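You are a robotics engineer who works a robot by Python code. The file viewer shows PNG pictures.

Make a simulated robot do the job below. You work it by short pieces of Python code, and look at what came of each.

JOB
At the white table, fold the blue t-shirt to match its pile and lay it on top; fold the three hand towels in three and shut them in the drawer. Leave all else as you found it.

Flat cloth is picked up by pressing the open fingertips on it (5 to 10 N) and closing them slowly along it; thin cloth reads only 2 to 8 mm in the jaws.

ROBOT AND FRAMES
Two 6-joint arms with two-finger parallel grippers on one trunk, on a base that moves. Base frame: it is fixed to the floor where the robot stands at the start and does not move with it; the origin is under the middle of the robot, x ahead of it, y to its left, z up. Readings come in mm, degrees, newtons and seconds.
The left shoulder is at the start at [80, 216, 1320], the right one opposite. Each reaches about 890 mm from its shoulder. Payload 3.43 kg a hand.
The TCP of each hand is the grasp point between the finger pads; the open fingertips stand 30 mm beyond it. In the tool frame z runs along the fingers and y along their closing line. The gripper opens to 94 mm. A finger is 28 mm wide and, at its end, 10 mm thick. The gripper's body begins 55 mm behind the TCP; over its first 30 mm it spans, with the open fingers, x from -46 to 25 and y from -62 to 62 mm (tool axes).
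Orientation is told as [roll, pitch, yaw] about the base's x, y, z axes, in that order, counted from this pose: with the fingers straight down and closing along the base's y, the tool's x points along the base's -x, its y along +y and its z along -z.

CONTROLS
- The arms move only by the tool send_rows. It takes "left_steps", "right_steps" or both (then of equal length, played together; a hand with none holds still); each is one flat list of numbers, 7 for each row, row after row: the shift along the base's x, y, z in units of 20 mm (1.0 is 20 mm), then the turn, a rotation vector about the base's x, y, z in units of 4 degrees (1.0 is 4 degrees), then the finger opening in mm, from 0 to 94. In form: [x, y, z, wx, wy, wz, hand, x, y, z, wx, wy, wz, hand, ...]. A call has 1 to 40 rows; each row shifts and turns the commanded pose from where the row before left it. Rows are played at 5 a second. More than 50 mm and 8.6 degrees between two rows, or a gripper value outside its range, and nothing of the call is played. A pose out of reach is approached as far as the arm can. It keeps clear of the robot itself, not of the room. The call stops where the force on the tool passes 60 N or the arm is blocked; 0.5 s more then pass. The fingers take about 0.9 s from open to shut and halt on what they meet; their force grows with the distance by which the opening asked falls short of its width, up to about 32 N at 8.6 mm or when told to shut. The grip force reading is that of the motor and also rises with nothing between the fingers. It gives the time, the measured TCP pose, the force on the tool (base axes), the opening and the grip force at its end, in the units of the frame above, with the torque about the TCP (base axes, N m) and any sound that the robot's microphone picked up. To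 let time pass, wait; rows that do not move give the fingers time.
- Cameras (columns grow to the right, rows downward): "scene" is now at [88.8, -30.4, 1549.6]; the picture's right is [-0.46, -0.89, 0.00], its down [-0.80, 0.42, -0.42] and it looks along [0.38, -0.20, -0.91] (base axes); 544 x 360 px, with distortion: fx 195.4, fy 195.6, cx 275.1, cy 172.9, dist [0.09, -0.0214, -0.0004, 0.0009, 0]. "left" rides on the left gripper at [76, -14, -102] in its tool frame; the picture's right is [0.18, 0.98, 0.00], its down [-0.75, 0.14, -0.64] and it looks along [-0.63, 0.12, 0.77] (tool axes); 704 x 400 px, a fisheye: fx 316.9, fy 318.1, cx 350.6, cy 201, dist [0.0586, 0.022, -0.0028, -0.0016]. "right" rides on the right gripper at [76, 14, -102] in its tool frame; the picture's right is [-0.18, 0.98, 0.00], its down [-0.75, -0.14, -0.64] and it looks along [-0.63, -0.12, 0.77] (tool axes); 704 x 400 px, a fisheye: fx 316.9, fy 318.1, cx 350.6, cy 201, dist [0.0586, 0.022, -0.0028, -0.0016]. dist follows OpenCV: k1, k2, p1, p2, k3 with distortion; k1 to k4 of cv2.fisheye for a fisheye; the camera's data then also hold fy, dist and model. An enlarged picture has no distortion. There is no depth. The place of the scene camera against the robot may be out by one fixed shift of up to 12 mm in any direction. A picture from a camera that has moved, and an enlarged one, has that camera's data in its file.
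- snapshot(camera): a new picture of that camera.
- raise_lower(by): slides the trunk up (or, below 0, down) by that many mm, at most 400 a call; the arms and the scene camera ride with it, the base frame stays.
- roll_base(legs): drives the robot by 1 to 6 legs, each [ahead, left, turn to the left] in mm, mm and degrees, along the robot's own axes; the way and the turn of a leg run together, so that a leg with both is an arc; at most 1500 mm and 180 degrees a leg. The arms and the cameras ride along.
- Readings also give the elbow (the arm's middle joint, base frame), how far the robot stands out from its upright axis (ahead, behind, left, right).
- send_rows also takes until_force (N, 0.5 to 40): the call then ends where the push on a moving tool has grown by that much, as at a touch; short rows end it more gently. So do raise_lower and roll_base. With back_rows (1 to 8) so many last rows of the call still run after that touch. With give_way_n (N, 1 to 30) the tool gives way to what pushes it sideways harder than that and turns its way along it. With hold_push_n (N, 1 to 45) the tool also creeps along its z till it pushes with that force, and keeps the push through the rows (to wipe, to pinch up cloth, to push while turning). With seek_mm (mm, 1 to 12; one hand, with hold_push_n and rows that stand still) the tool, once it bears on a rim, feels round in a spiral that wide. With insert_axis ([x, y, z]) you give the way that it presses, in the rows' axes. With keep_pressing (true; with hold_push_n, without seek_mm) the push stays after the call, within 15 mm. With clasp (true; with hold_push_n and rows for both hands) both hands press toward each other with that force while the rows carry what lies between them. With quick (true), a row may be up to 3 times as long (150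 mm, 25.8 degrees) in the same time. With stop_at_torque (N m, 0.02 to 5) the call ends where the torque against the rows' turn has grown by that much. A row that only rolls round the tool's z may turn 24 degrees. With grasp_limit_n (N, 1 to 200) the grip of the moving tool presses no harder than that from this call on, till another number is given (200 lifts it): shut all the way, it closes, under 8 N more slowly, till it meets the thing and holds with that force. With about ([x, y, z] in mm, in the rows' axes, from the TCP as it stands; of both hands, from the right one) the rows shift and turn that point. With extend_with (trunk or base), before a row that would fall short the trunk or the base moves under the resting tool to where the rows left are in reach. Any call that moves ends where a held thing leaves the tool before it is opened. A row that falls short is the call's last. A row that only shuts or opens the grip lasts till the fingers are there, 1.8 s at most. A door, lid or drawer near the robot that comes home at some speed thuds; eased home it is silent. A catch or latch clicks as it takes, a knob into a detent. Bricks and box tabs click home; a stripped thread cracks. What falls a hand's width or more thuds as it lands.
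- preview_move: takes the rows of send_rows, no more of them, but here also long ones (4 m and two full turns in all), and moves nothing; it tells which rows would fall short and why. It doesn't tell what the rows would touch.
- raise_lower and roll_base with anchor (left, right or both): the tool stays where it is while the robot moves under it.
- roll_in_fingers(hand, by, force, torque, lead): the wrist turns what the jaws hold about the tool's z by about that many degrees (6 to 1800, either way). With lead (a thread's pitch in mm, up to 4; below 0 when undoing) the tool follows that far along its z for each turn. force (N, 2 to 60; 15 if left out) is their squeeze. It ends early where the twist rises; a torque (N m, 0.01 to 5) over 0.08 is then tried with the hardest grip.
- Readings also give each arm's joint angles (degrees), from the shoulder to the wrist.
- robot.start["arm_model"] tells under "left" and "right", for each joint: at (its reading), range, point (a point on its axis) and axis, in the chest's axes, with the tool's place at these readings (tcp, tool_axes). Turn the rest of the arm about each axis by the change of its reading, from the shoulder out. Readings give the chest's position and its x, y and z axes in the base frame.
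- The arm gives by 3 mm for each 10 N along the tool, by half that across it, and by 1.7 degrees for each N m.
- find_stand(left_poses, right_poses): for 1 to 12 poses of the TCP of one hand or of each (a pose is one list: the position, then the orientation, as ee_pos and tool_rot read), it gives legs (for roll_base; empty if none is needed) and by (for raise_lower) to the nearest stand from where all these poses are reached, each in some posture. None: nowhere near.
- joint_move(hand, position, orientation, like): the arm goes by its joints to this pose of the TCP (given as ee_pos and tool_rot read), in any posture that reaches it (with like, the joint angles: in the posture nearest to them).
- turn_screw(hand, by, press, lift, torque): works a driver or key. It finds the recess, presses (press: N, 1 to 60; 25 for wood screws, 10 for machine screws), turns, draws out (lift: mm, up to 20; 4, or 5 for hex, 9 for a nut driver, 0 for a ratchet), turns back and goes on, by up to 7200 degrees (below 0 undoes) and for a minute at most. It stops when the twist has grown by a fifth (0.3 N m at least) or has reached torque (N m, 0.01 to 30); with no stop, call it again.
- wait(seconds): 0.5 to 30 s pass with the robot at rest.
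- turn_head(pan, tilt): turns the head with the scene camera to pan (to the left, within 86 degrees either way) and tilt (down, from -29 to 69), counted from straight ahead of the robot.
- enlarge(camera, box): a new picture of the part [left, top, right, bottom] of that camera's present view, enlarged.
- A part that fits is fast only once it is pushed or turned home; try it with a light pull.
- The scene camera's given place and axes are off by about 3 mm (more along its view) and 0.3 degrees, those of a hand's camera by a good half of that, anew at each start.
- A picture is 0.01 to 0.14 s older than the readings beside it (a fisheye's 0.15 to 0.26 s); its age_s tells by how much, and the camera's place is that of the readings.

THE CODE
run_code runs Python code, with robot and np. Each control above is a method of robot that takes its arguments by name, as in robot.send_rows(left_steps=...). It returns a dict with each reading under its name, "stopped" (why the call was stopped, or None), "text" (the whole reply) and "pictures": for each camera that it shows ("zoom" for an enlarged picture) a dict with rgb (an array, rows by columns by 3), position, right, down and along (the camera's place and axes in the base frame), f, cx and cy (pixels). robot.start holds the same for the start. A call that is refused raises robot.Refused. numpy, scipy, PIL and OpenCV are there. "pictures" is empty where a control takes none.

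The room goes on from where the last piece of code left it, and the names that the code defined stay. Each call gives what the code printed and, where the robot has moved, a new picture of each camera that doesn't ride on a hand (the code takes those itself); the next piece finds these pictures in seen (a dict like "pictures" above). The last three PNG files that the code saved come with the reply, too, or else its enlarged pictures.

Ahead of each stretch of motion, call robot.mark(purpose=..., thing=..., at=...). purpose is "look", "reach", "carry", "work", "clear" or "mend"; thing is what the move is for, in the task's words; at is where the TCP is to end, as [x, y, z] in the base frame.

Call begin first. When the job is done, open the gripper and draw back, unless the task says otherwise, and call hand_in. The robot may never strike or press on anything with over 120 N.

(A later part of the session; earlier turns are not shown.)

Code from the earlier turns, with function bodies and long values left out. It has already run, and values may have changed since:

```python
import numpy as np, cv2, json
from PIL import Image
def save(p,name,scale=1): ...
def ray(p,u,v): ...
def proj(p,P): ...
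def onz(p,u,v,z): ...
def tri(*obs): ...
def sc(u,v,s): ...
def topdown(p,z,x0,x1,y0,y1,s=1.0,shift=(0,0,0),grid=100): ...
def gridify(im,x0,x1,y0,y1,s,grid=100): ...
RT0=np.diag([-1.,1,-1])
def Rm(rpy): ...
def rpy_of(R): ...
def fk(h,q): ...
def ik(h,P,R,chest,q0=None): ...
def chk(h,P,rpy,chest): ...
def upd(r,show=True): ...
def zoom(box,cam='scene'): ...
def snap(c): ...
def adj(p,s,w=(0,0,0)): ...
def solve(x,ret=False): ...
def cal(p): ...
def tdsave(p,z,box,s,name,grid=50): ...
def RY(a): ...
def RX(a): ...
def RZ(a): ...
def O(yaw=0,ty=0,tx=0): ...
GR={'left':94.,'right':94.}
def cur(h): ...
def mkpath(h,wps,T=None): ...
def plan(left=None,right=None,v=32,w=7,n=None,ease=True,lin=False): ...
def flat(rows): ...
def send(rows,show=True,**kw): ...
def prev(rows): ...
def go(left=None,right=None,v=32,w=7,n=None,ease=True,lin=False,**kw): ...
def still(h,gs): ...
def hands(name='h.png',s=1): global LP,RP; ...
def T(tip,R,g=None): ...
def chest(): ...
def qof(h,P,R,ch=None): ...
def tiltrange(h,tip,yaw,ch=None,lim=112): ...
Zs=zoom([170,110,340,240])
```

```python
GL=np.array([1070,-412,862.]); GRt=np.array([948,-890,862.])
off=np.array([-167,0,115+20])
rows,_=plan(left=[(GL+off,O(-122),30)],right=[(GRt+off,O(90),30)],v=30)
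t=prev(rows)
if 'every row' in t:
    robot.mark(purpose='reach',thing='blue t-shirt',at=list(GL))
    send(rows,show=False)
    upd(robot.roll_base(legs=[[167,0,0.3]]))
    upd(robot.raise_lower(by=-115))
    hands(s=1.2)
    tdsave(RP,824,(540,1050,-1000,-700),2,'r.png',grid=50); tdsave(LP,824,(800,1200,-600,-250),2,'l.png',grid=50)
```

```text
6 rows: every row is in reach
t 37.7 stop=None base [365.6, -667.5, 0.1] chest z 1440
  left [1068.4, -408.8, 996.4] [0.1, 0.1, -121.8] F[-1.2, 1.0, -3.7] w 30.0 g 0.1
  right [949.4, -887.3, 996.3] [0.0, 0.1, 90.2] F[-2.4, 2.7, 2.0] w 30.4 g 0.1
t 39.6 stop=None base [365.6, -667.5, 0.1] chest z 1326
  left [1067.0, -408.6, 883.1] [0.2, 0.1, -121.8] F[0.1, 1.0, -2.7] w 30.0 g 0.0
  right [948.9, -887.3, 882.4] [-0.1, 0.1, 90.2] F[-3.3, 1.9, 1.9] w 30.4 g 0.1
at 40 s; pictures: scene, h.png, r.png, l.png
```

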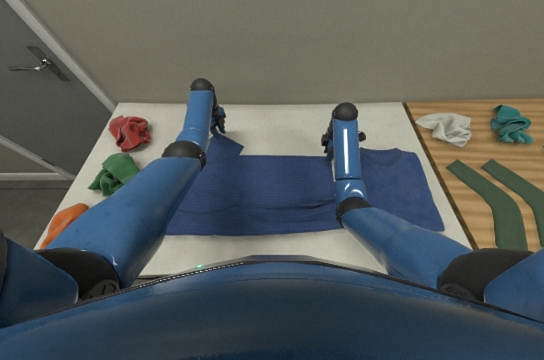

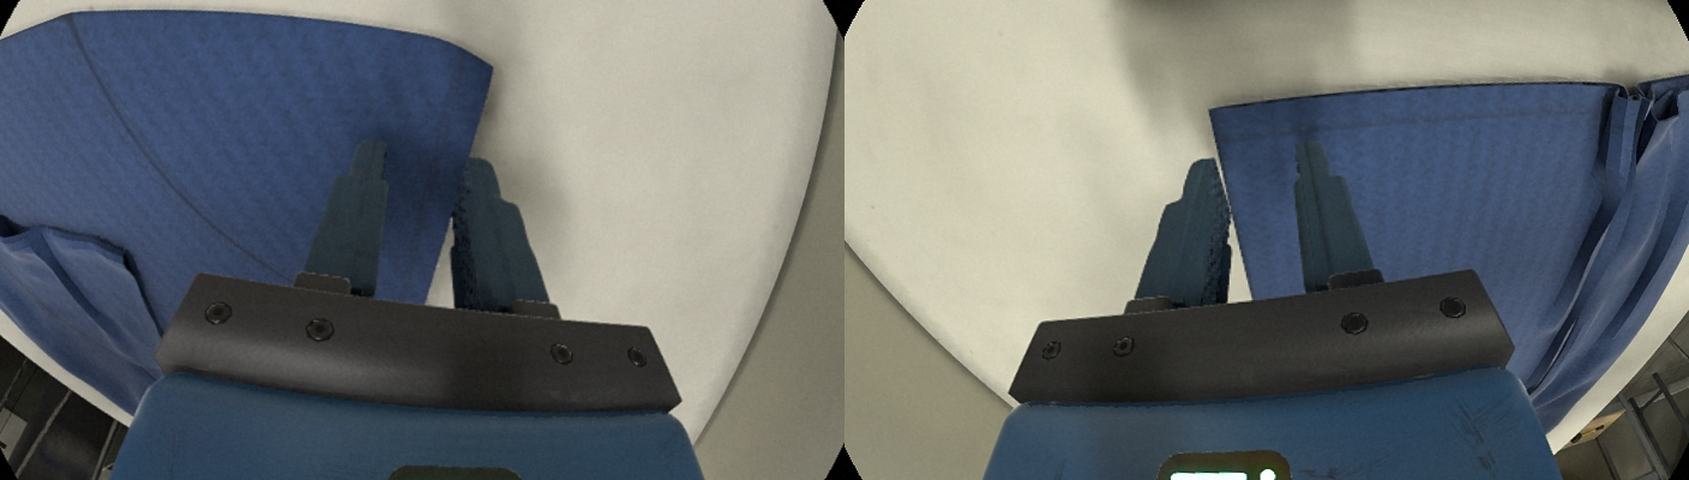

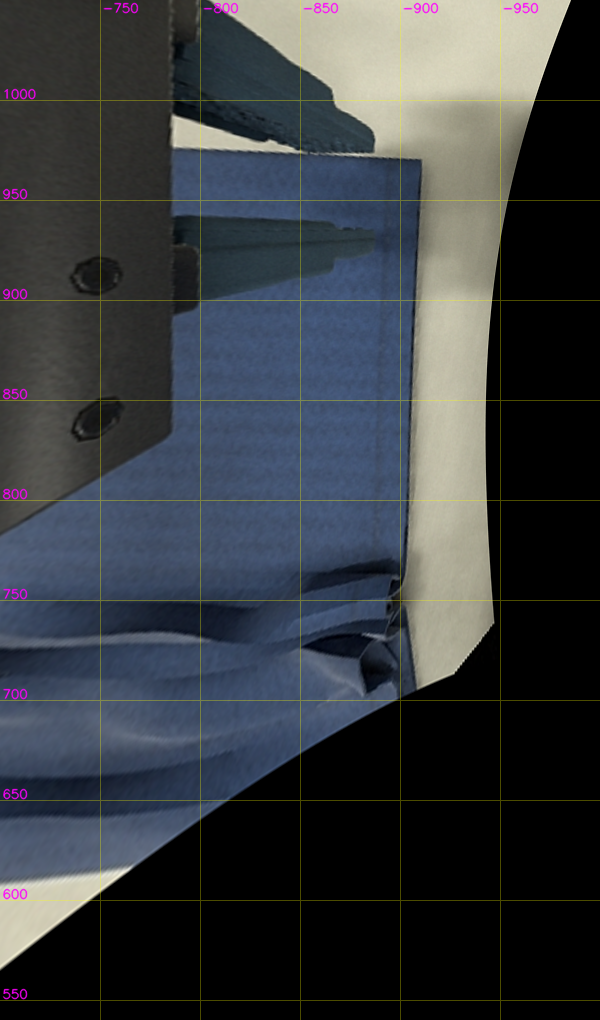

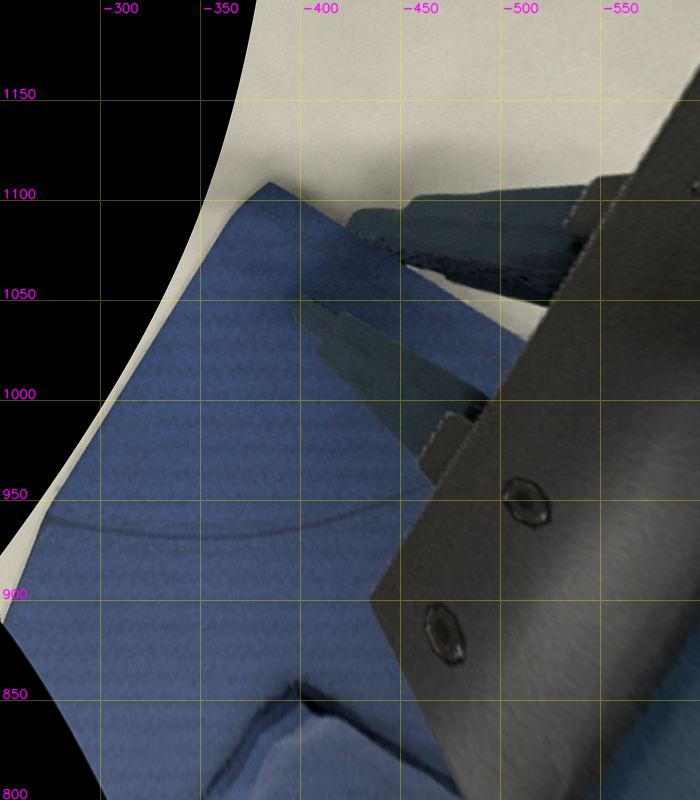

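```python
GL=np.array([1072,-407.5,858.]); GRt=np.array([951,-890,858.])
robot.mark(purpose='reach',thing='blue t-shirt',at=list(GL))
go(left=[(GL,O(-122))],right=[(GRt,O(90))],n=3,show=False)
def pinch(hs,f=7,pre=4,step=6):
    rows={}
    g0=max(GR[h] for h in hs); k=int(np.ceil((g0-12)/step))
    for h in hs: rows[h]=still(h,[GR[h]]*pre+list(np.linspace(GR[h],12,k+1)[1:])+[0])
    return send(rows,hold_push_n=f)
robot.mark(purpose='work',thing='blue t-shirt',at=[1072,-407,852])
pinch(['left','right'])
hands(s=1.2)
```

```text
t 43.6 stop=None base [365.6, -667.5, 0.1] chest z 1326
  left [1073.2, -407.7, 852.6] [0.2, 0.4, -121.7] F[-1.9, 1.9, 6.2] w 4.0 g 32.4
  right [949.8, -890.3, 852.5] [0.1, 0.1, 90.2] F[-2.1, 2.9, 7.5] w 0.0 g 24.8 
  >> left joints allow a turn about the tool's z of: [40.0, -290.0] right joints allow a turn about the tool's z of: [260.0, -80.0]
at 44 s; pictures: scene, h.png
```

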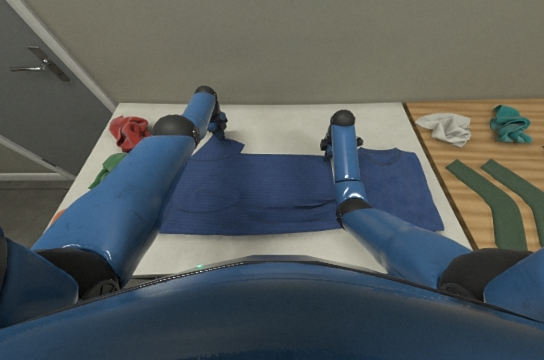

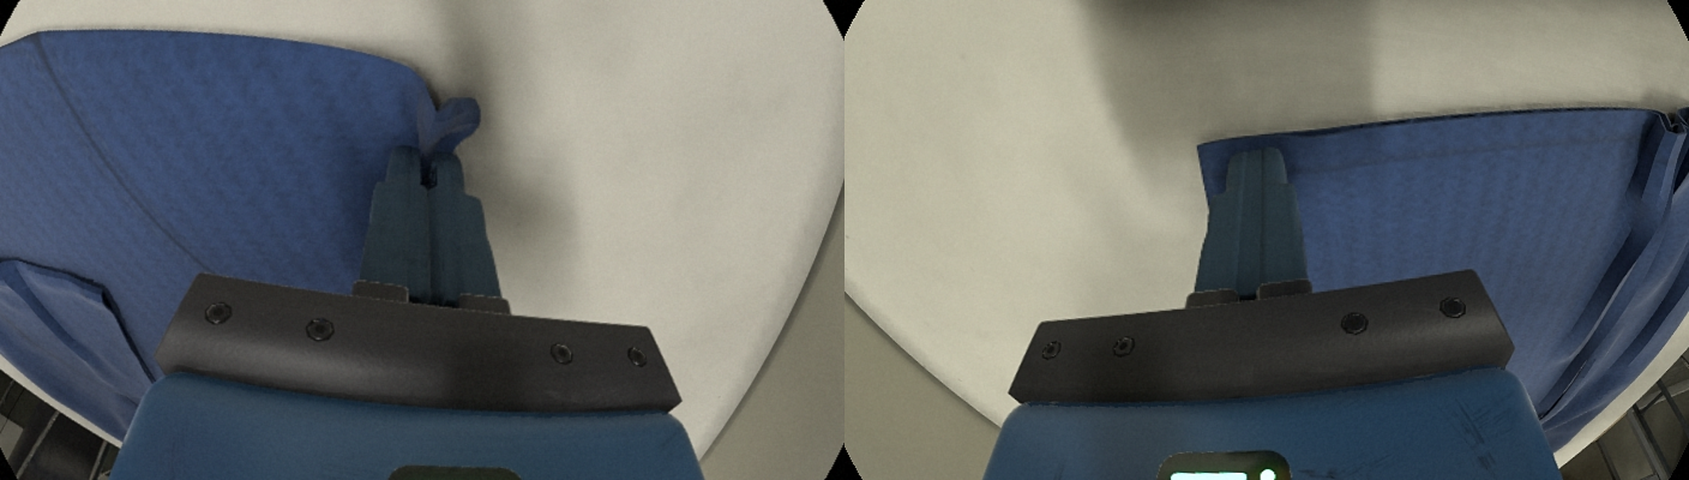

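```python
e=onz(RP,(1198/1.2-704),146/1.2,824); print(e)
robot.mark(purpose='mend',thing='blue t-shirt',at=[e[0]-26,-890,852])
p,_=cur('right')
go(right=[(p+[0,0,9],None,0),([e[0]-26,-890,862],None,38)],n=3,ease=False,show=False)
go(right=[([e[0]-26,-890,857],)],n=1,show=False)
pinch(['right'],step=5.3)
hands(s=1.2)
```

```text
[ 972.43062671 -910.06102431  824.        ]
t 49.4 stop=None base [365.6, -667.5, 0.1] chest z 1326
  left [1073.3, -407.7, 852.6] [0.2, 0.3, -121.7] F[-2.3, 1.2, 6.3] w 4.0 g 32.0
  right [947.1, -890.0, 852.9] [0.0, -0.1, 90.2] F[-1.2, 2.2, 7.3] w 4.4 g 32.1 
  >> right joints allow a turn about the tool's z of: [260.0, -80.0]
at 49 s; pictures: scene, h.png
```

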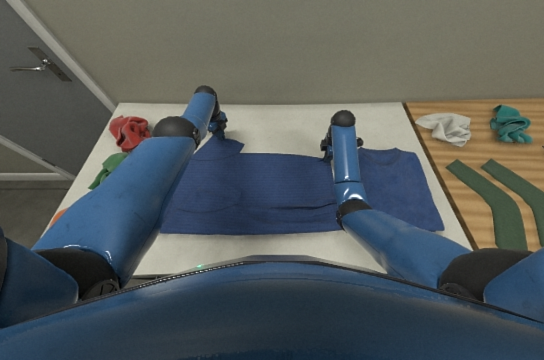

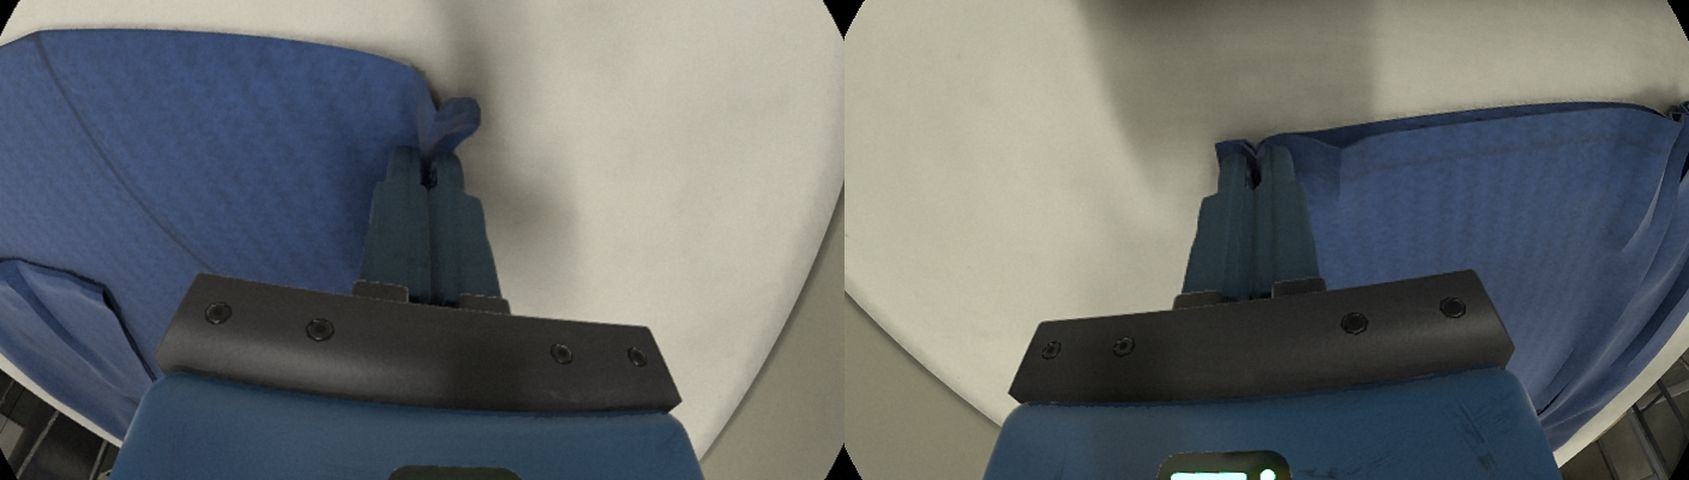

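```python
LWP=[T((1080,-409,832),O(-120,-5)),T((1098,-412,842),O(-114,-16))]
RWP=[T((958,-890,832),O(90,-3)),T((1002,-893,840),O(90,-10))]
rows,_=plan(left=LWP,right=RWP,v=16,w=5)
t=prev(rows)
if 'every row' in t:
    robot.mark(purpose='work',thing='blue t-shirt',at=list(LWP[-1][0]))
    send(rows)
    hands(s=1.2)
    Zs=zoom([140,110,400,260]); tdsave(cal(Zs),824,(550,1150,-1000,-150),1.4,'a.png')
```

```text
6 rows: every row is in reach
t 51.1 stop=None base [365.5, -667.5, 0.1] chest z 1326
  left [1087.7, -411.8, 865.2] [14.1, 6.4, -113.6] F[-0.8, 1.7, -3.5] w 4.0 g 31.9
  right [997.4, -892.8, 866.8] [-10.2, 0.3, 89.8] F[-4.9, 2.6, 0.8] w 4.0 g 32.5 
  >> left joints allow a turn about the tool's z of: [50.0, -290.0] right joints allow a turn about the tool's z of: [260.0, -80.0]
at 51 s; pictures: scene, h.png, a.png
```

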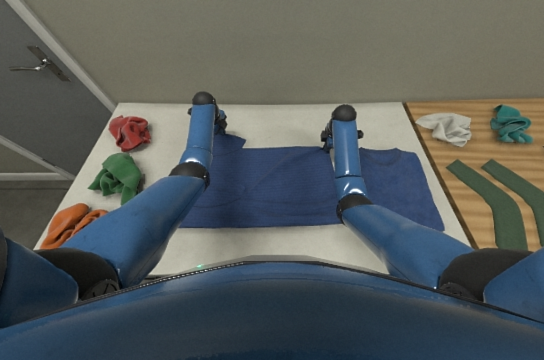

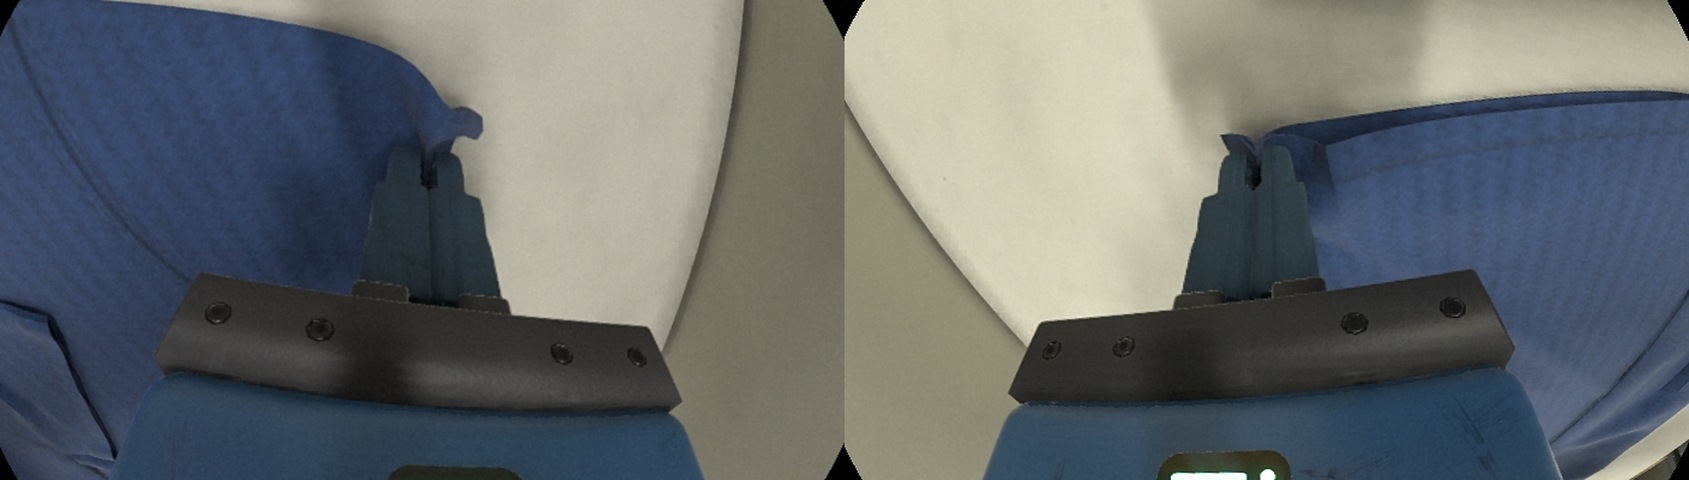

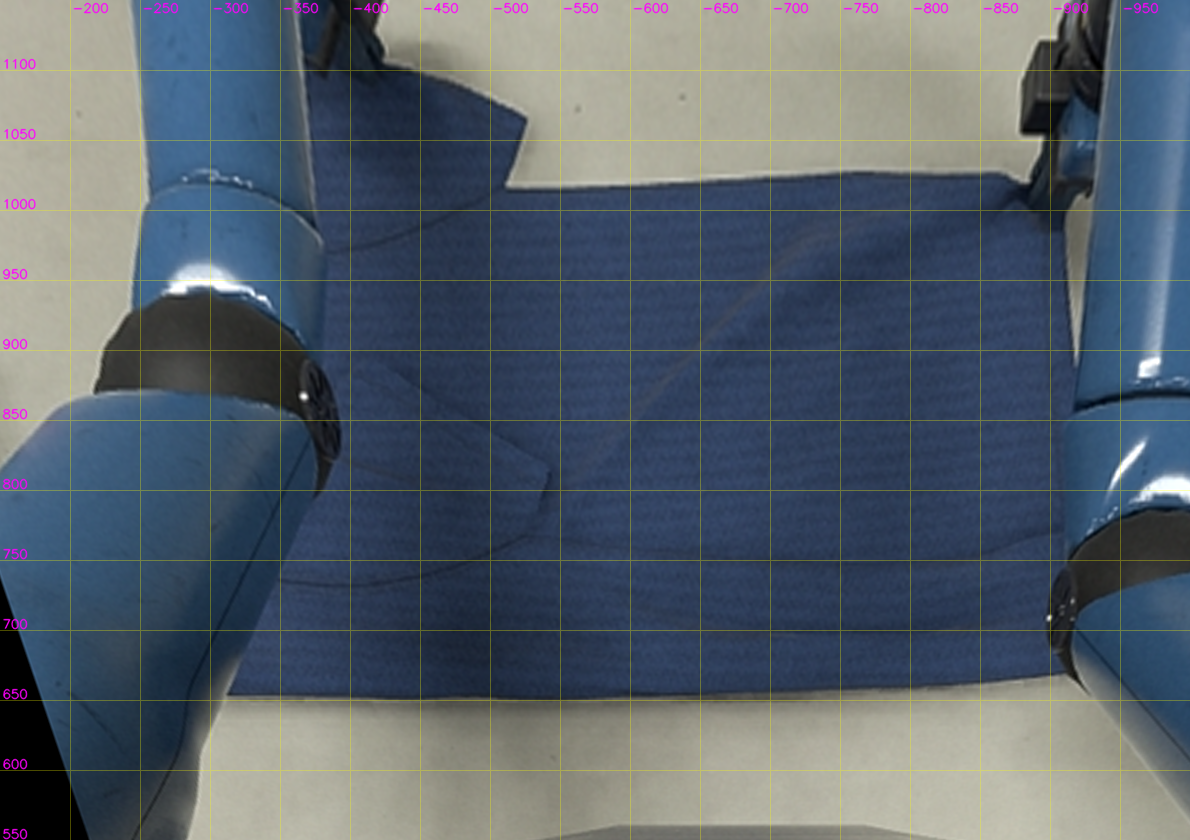

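```python
a=zoom([170,140,345,240]); im=np.clip(a['rgb'].astype(float)*1.9,0,255).astype(np.uint8); Image.fromarray(im).resize((im.shape[1]*3,im.shape[0]*3),Image.LANCZOS).save('a.png')
def bright(p,name,g=1.7,s=1.5):
    im=np.clip(p['rgb'].astype(float)*g,0,255).astype(np.uint8); Image.fromarray(im).resize((int(im.shape[1]*s),int(im.shape[0]*s)),Image.LANCZOS).save(name)
bright(zoom([0,150,200,400],'left'),'l.png'); bright(zoom([520,100,704,400],'right'),'r.png')
```

```text
at 51 s; pictures: a.png, l.png, r.png
```

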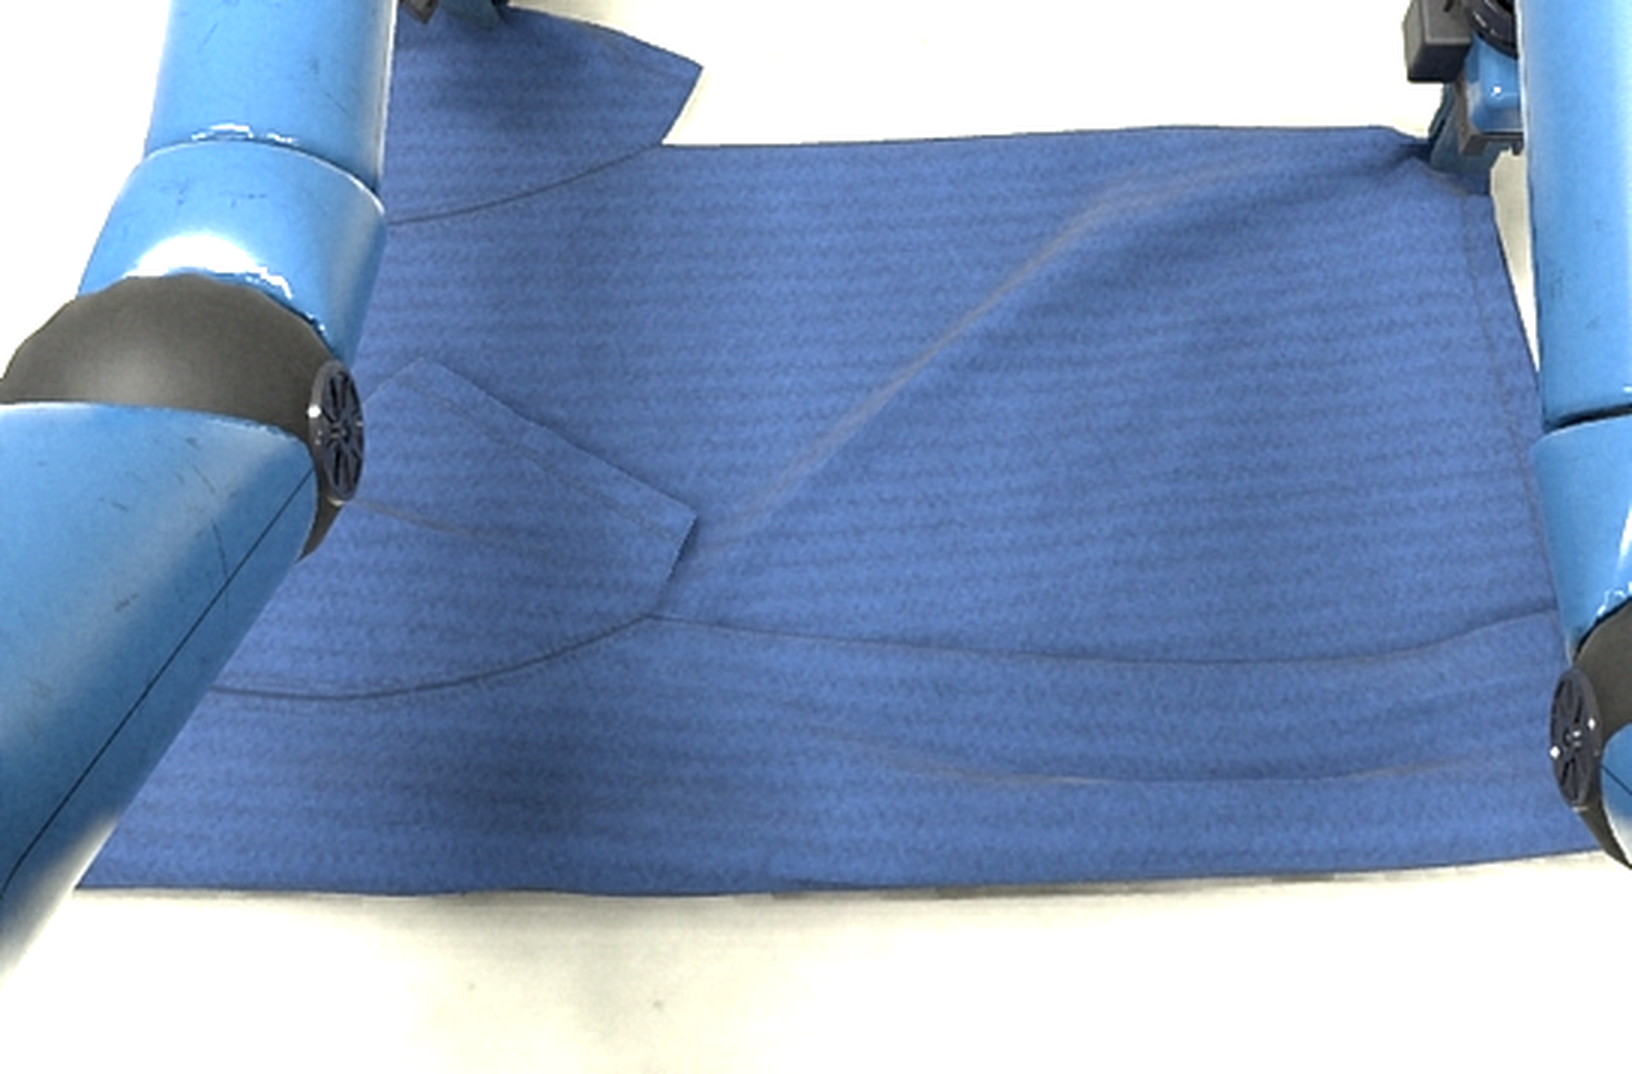

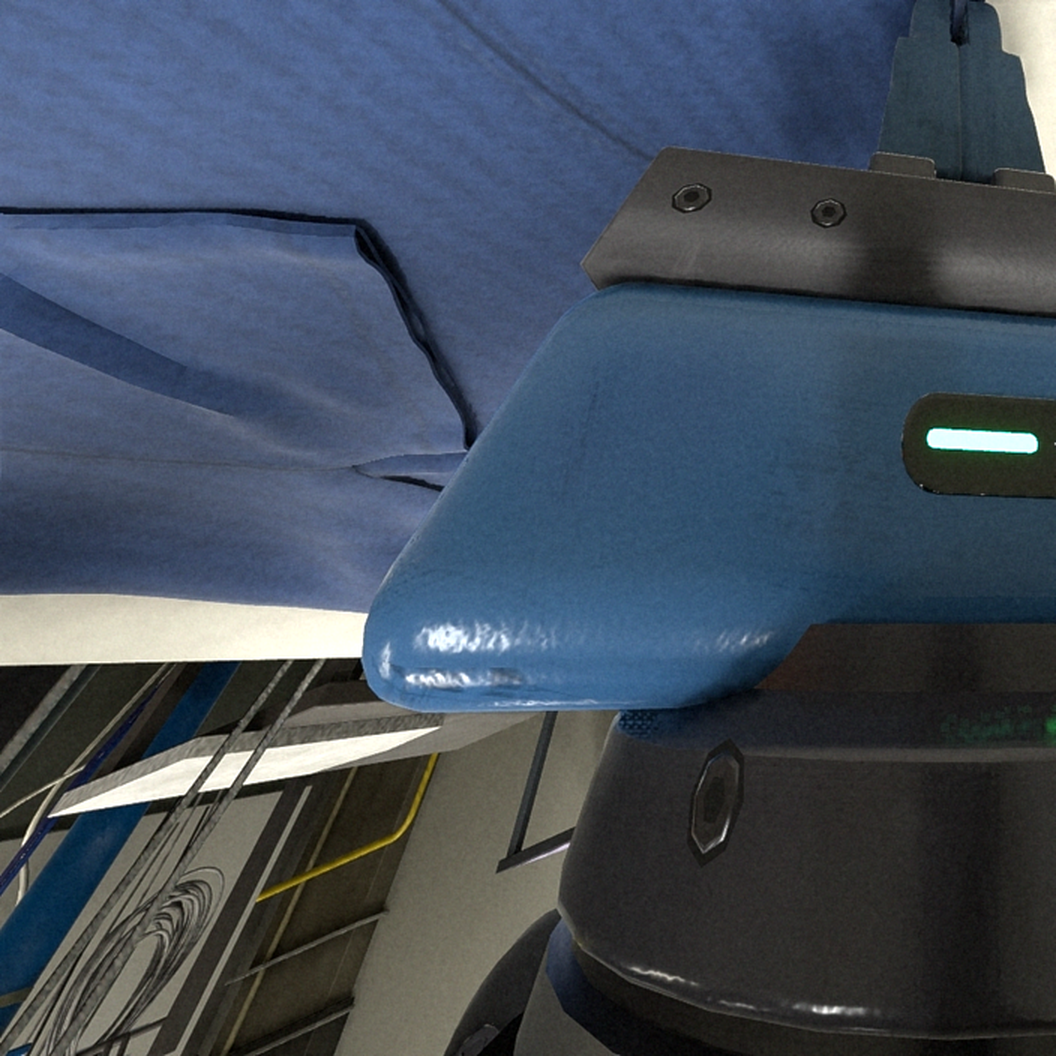

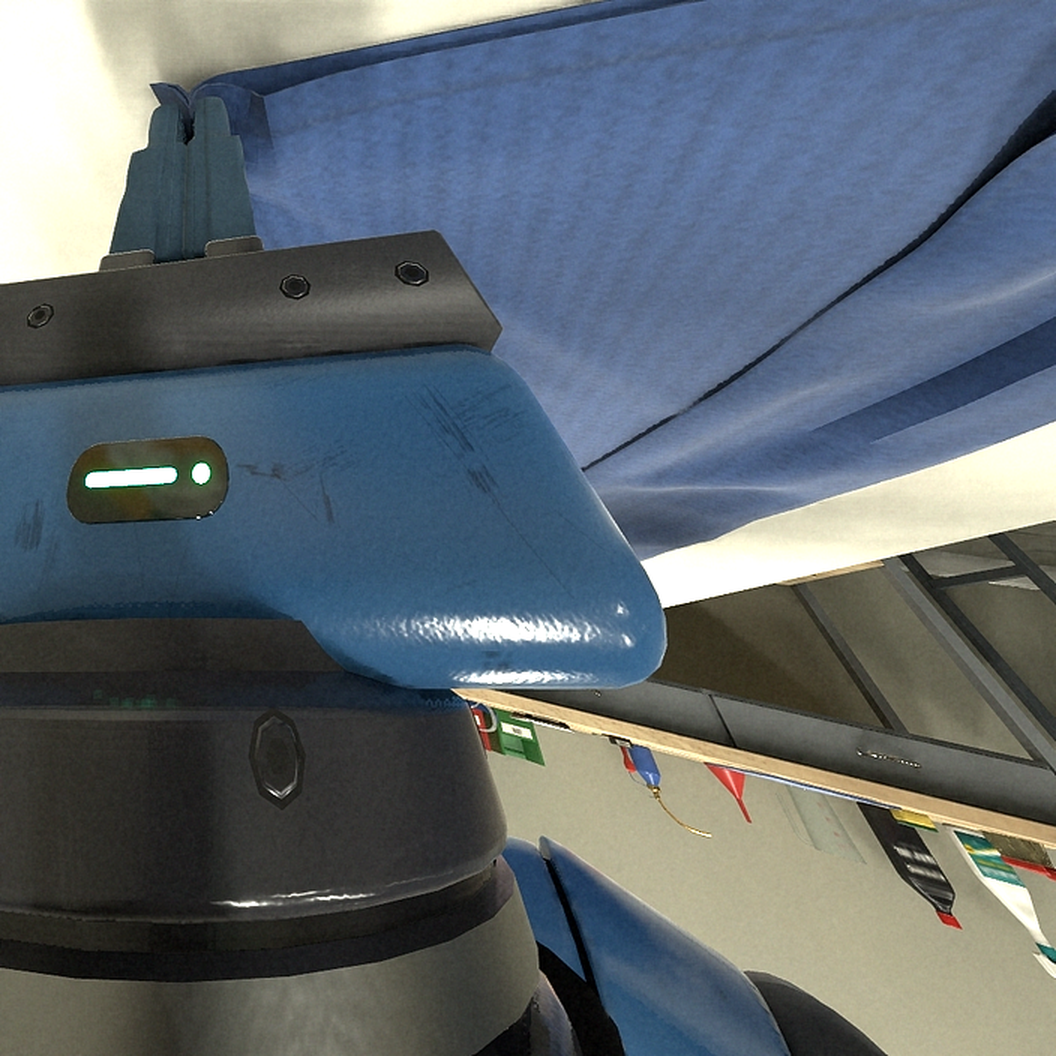

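```python
def OA(az,ty,yaw): return RZ(az)@RY(ty)@RZ(yaw)@RT0   # lean by ty in the vertical plane of azimuth az
LWP=[T((1068,-413,900),OA(-16,-26,-90)),T((1000,-416,945),OA(-6,-34,-90)),T((910,-420,958),OA(6,-42,-90)),T((820,-424,935),OA(18,-50,-90)),T((762,-426,892),OA(26,-54,-90)),T((737,-427,852),OA(30,-55,-90))]
RWP=[T((987,-894,864),O(90,-18)),T((962,-895,882),O(90,-26)),T((931,-896,888),O(90,-34)),T((901,-897,880),O(90,-44)),T((881,-898,864),O(90,-52)),T((870,-899,848),O(90,-56))]
rows,_=plan(left=LWP,right=RWP,v=28,w=6)
t=prev(rows)
if 'every row' in t:
    robot.mark(purpose='work',thing='blue t-shirt',at=list(LWP[-1][0]))
    send(rows)
    hands(s=1.2)
    Zs=zoom([140,110,400,260]); tdsave(cal(Zs),826,(550,1050,-1000,-150),1.6,'a.png')
```

```text
19 rows: every row is in reach
t 56.1 stop=None base [365.5, -667.5, 0.1] chest z 1326
  left [714.9, -438.8, 869.3] [55.3, -0.1, -60.0] F[0.8, 1.0, 0.2] w 3.6 g 32.4
  right [844.2, -899.4, 865.4] [-55.6, -0.4, 90.2] F[-0.2, 2.0, 2.6] w 4.0 g 31.9 
  >> left joints allow a turn about the tool's z of: [150.0, -190.0] right joints allow a turn about the tool's z of: [270.0, -70.0]
at 56 s; pictures: scene, h.png, a.png
```

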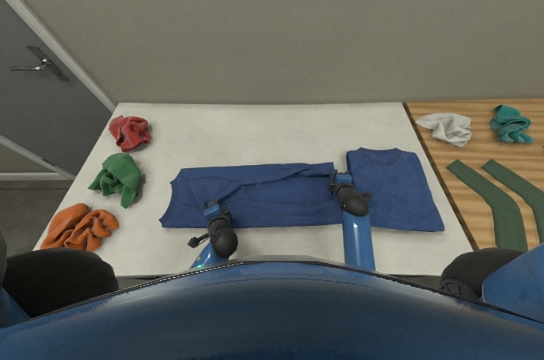

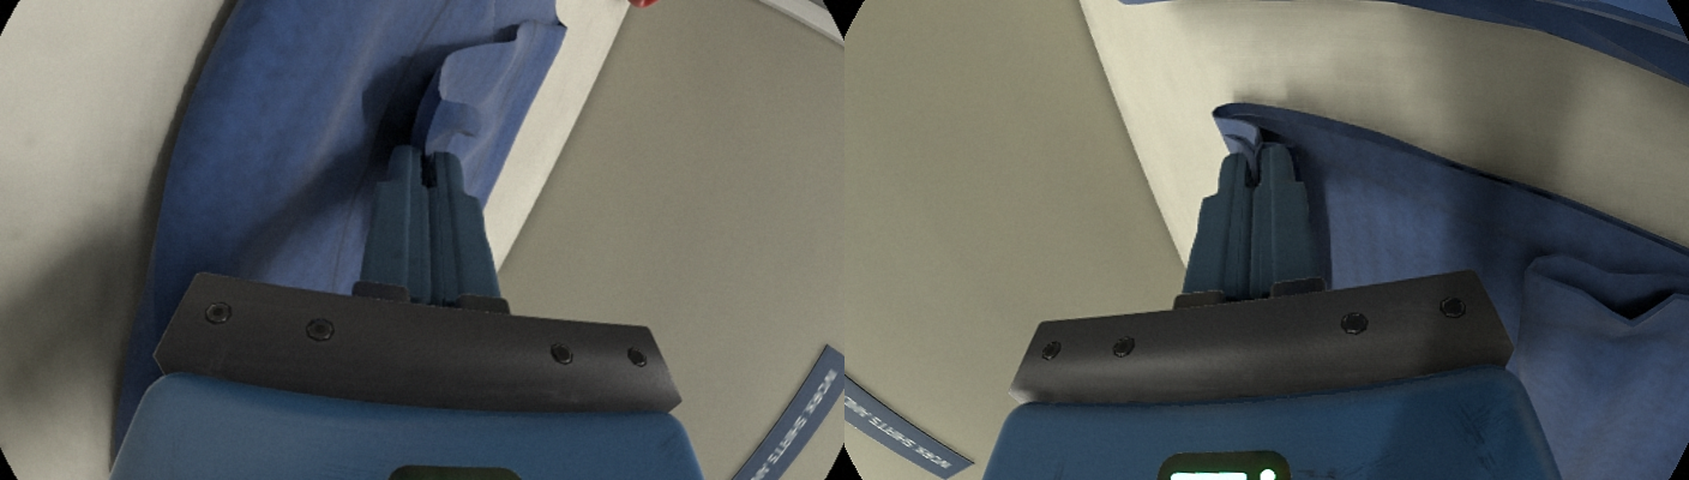

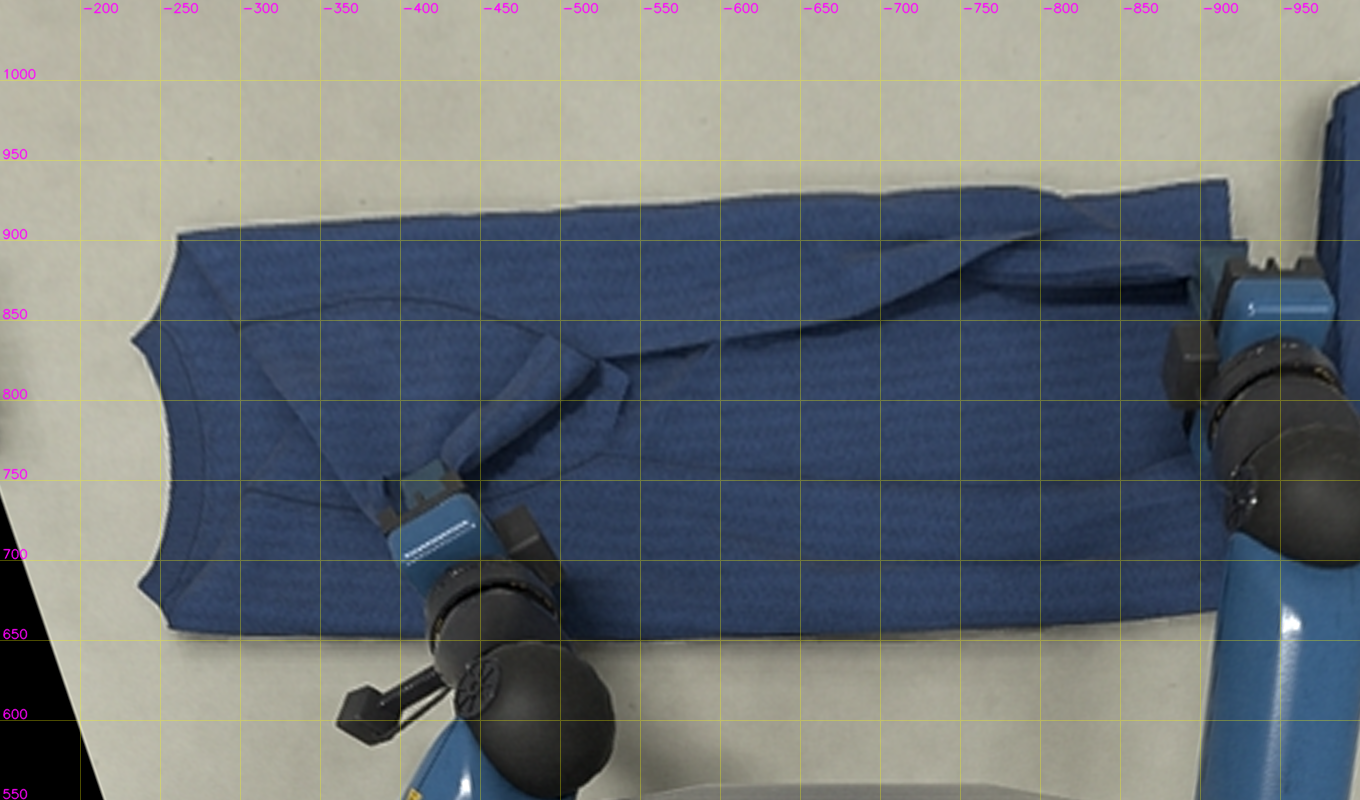

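```python
a=zoom([560,250,704,400],'left'); b=zoom([0,270,150,400],'right')
im=np.concatenate([a['rgb'][::-1,::-1],b['rgb'][::-1,::-1]],1) if a['rgb'].shape[0]==b['rgb'].shape[0] else a['rgb']
Image.fromarray(im).save('sign.png')
```

```text
at 56 s; pictures: sign.png
```

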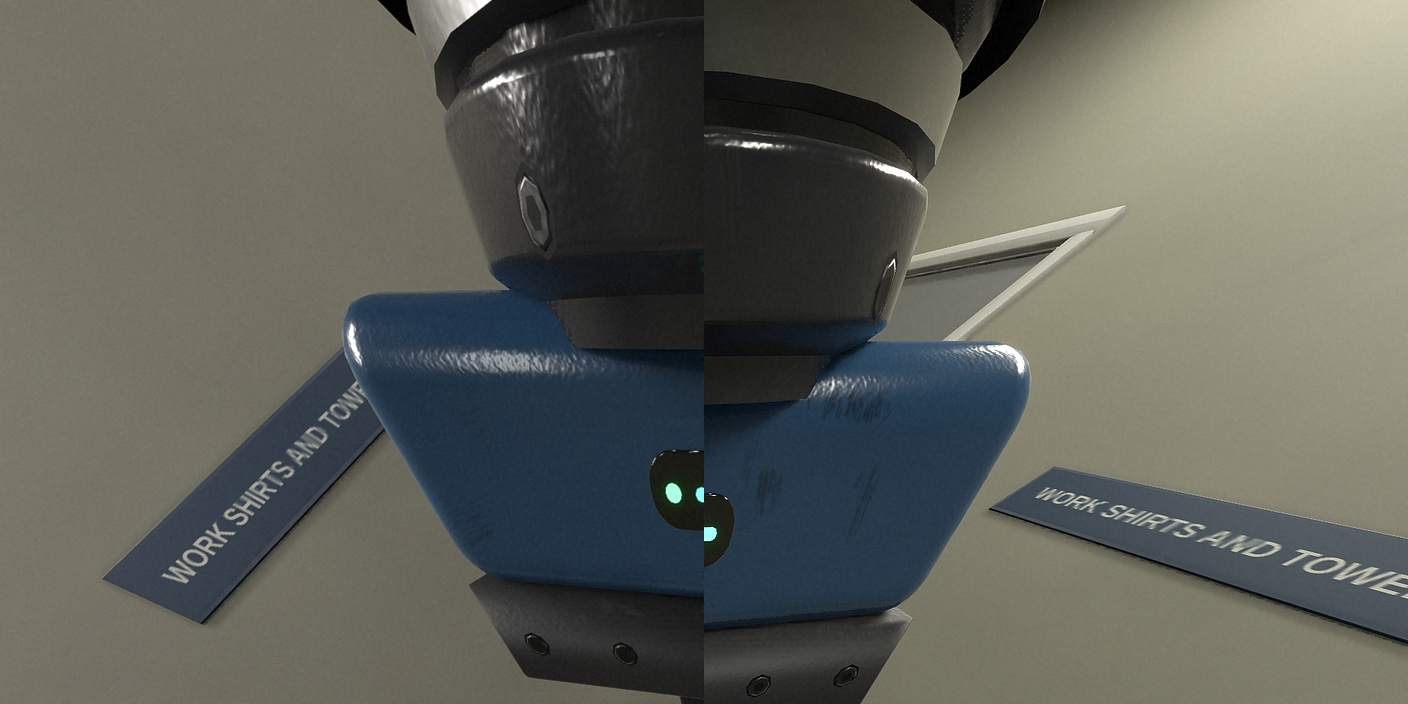

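```python
robot.mark(purpose='clear',thing='blue t-shirt',at=[670,-465,905])
send({'left':still('left',[24]),'right':still('right',[24])},show=False)
pl,Rl=cur('left'); pr,Rr=cur('right')
rows,_=plan(left=[(pl-Rl[:,2]*25+[0,0,-4],None,30),(pl-Rl[:,2]*55+[0,0,10],OA(24,-42,-90),36)],right=[(pr-Rr[:,2]*25+[0,0,-4],None,30),(pr-Rr[:,2]*55+[0,0,10],O(90,-42),36)],v=20)
send(rows)
hands(s=1.2)
Zs=zoom([140,110,400,260]); tdsave(cal(Zs),826,(550,1050,-1000,-150),1.6,'a.png')
```

```text
t 58.4 stop=None base [365.6, -667.5, 0.1] chest z 1326
  left [676.3, -462.3, 910.4] [42.0, 0.0, -66.0] F[0.1, 0.3, -2.4] w 34.8 g 0.1
  right [798.5, -899.8, 906.6] [-42.3, 0.2, 89.8] F[-1.0, 1.9, 0.3] w 36.0 g 0.1 
  >> left joints allow a turn about the tool's z of: [130.0, -200.0] right joints allow a turn about the tool's z of: [260.0, -70.0]
at 58 s; pictures: scene, h.png, a.png
```

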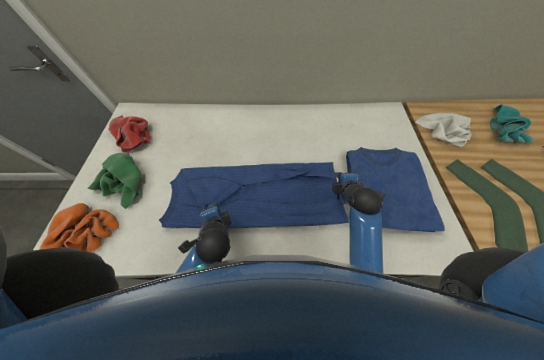

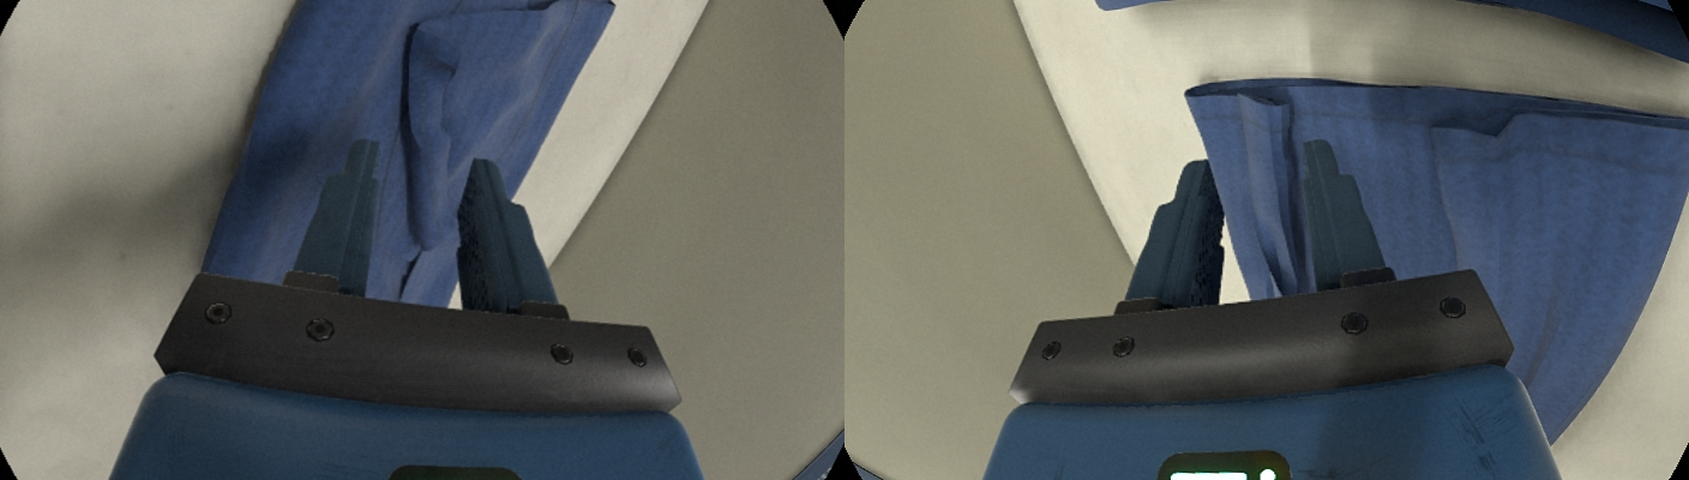

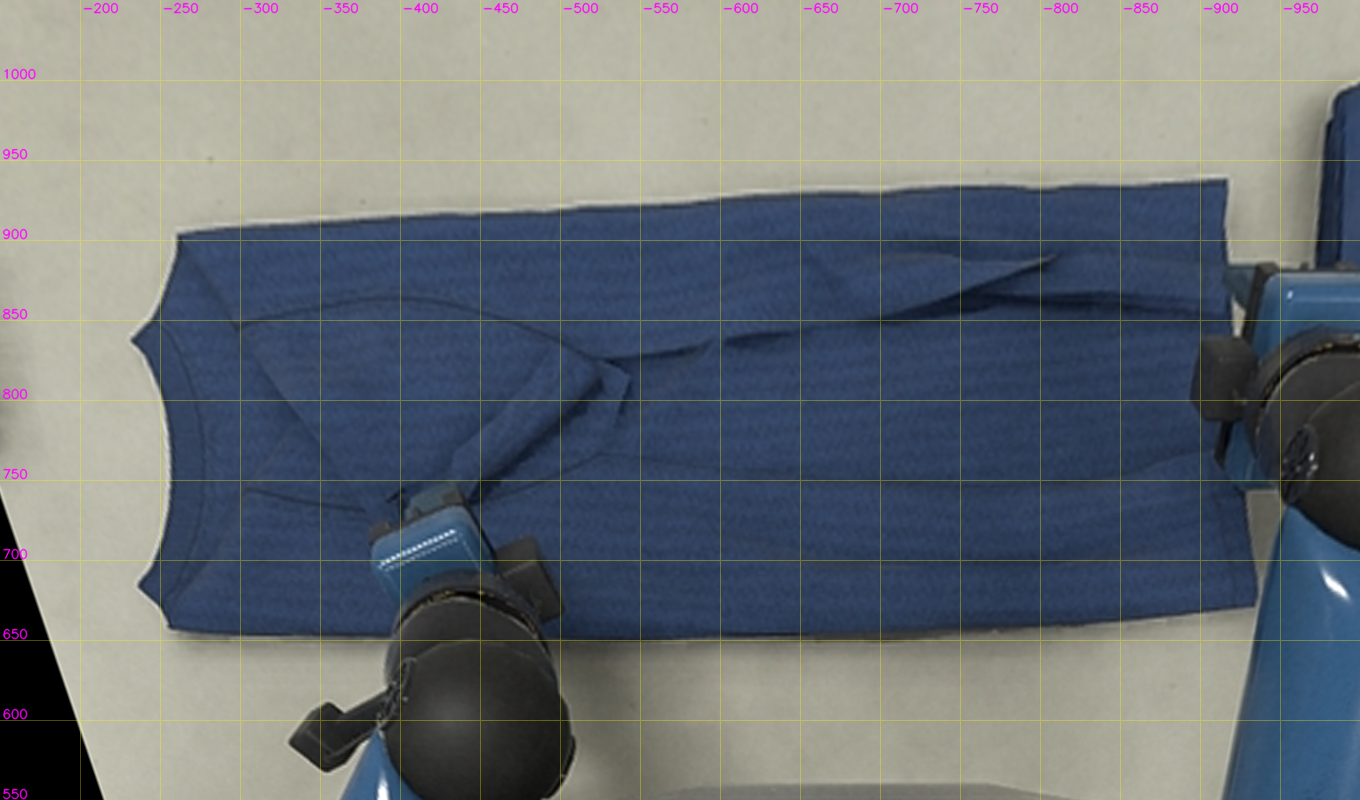

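```python
RA=OA(50,-33,90)
LWP=[T((695,-390,880),O(-30,-26),55),T((700,-345,842),O(0,-14),70)]
RWP=[T((865,-600,895),OA(28,-36,90),20),T((872,-352,843),RA,10)]
rows,_=plan(left=LWP,right=RWP,v=36,w=7)
t=prev(rows)
chk('left',LWP[-1][0],LWP[-1][1],chest()); chk('right',RWP[-1][0],RWP[-1][1],chest()); chk('left',LWP[-1][0]+[-50,0,-12],LWP[-1][1],chest())
```

```text
17 rows: left hand would fall short: row 9, 10, 11, 12 (row 9: the arm would meet the robot's body; short by 7.0 mm and 5.0 degrees; another posture of the arm reaches the last pose; with extend_with the robot looks for a place from which the rows are in reach)
left [ 693. -345.  871.] [  0. -14.   0.] err 0.0 q [  28.  -19.  133.    7. -102.  -26.] elbow [ 376. -489.  970.]
right [ 861. -365.  868.] [-33.  -0. 140.] err 0.0 q [-52.  34.  62.  -1. -63. -88.] elbow [ 591. -700. 1045.]
left [ 643. -345.  859.] [  0. -14.   0.] err 0.0 q [ 36. -27. 137.   8. -98. -34.] elbow [ 341. -527.  986.]
at 58 s; pictures: scene
```

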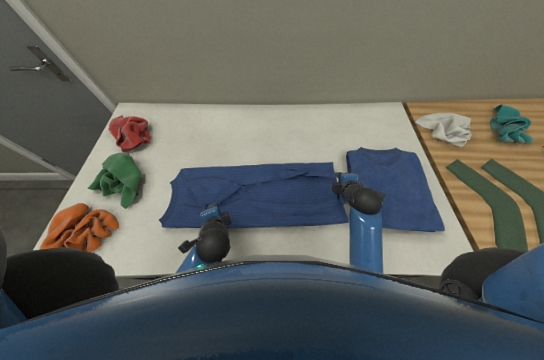

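```python
LWP=[T((715,-395,868),OA(30,-24,-62),55),T((702,-345,842),O(0,-5),70)]
rows,_=plan(left=LWP+[T((702,-345,830),O(0,-5)),T((650,-345,830),O(0,-5))],right=RWP+[RWP[-1],RWP[-1]],v=36,w=7)
t=prev(rows)
```

```text
19 rows: left hand would fall short: row 19 (row 19: the arm would meet the robot's body; short by 14.0 mm and 0.0 degrees; no clear posture reaches the last pose from here; it does with the base 0.0 mm ahead and 100.0 to the left; it does with the tool turned by [11.0, 11.0, 1.0] degrees about the base axes; with extend_with the robot looks for a place from which the rows are in reach)
at 58 s; pictures: scene
```

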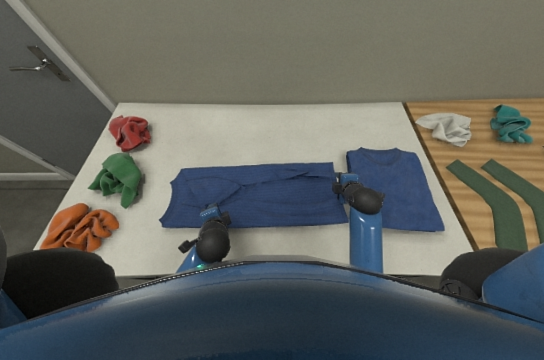

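```python
RLs=OA(80,-17,-110)
LWP=[T((715,-385,868),OA(45,-28,-85),22),T((704,-335,843),RLs,10)]
rows,_=plan(left=LWP+[T((704,-335,830),RLs),T((652,-335,830),RLs)],right=RWP+[RWP[-1],RWP[-1]],v=36,w=7)
t=prev(rows)
if 'every row' in t:
    rows,_=plan(left=LWP,right=RWP,v=36,w=7)
    robot.mark(purpose='mend',thing='blue t-shirt',at=list(LWP[-1][0]))
    send(rows)
    hands(s=1.2)
```

```text
19 rows: every row is in reach
t 62.6 stop=None base [365.5, -667.5, 0.1] chest z 1326
  left [702.0, -342.4, 871.7] [16.0, 5.6, -29.2] F[-2.0, 0.0, 0.4] w 9.2 g 0.1
  right [862.2, -364.0, 868.0] [-32.7, 0.0, 140.3] F[-2.7, 1.7, 2.6] w 10.0 g 0.0 
  >> left joints allow a turn about the tool's z of: [120.0, -150.0] right joints allow a turn about the tool's z of: [260.0, -80.0]
at 63 s; pictures: scene, h.png
```

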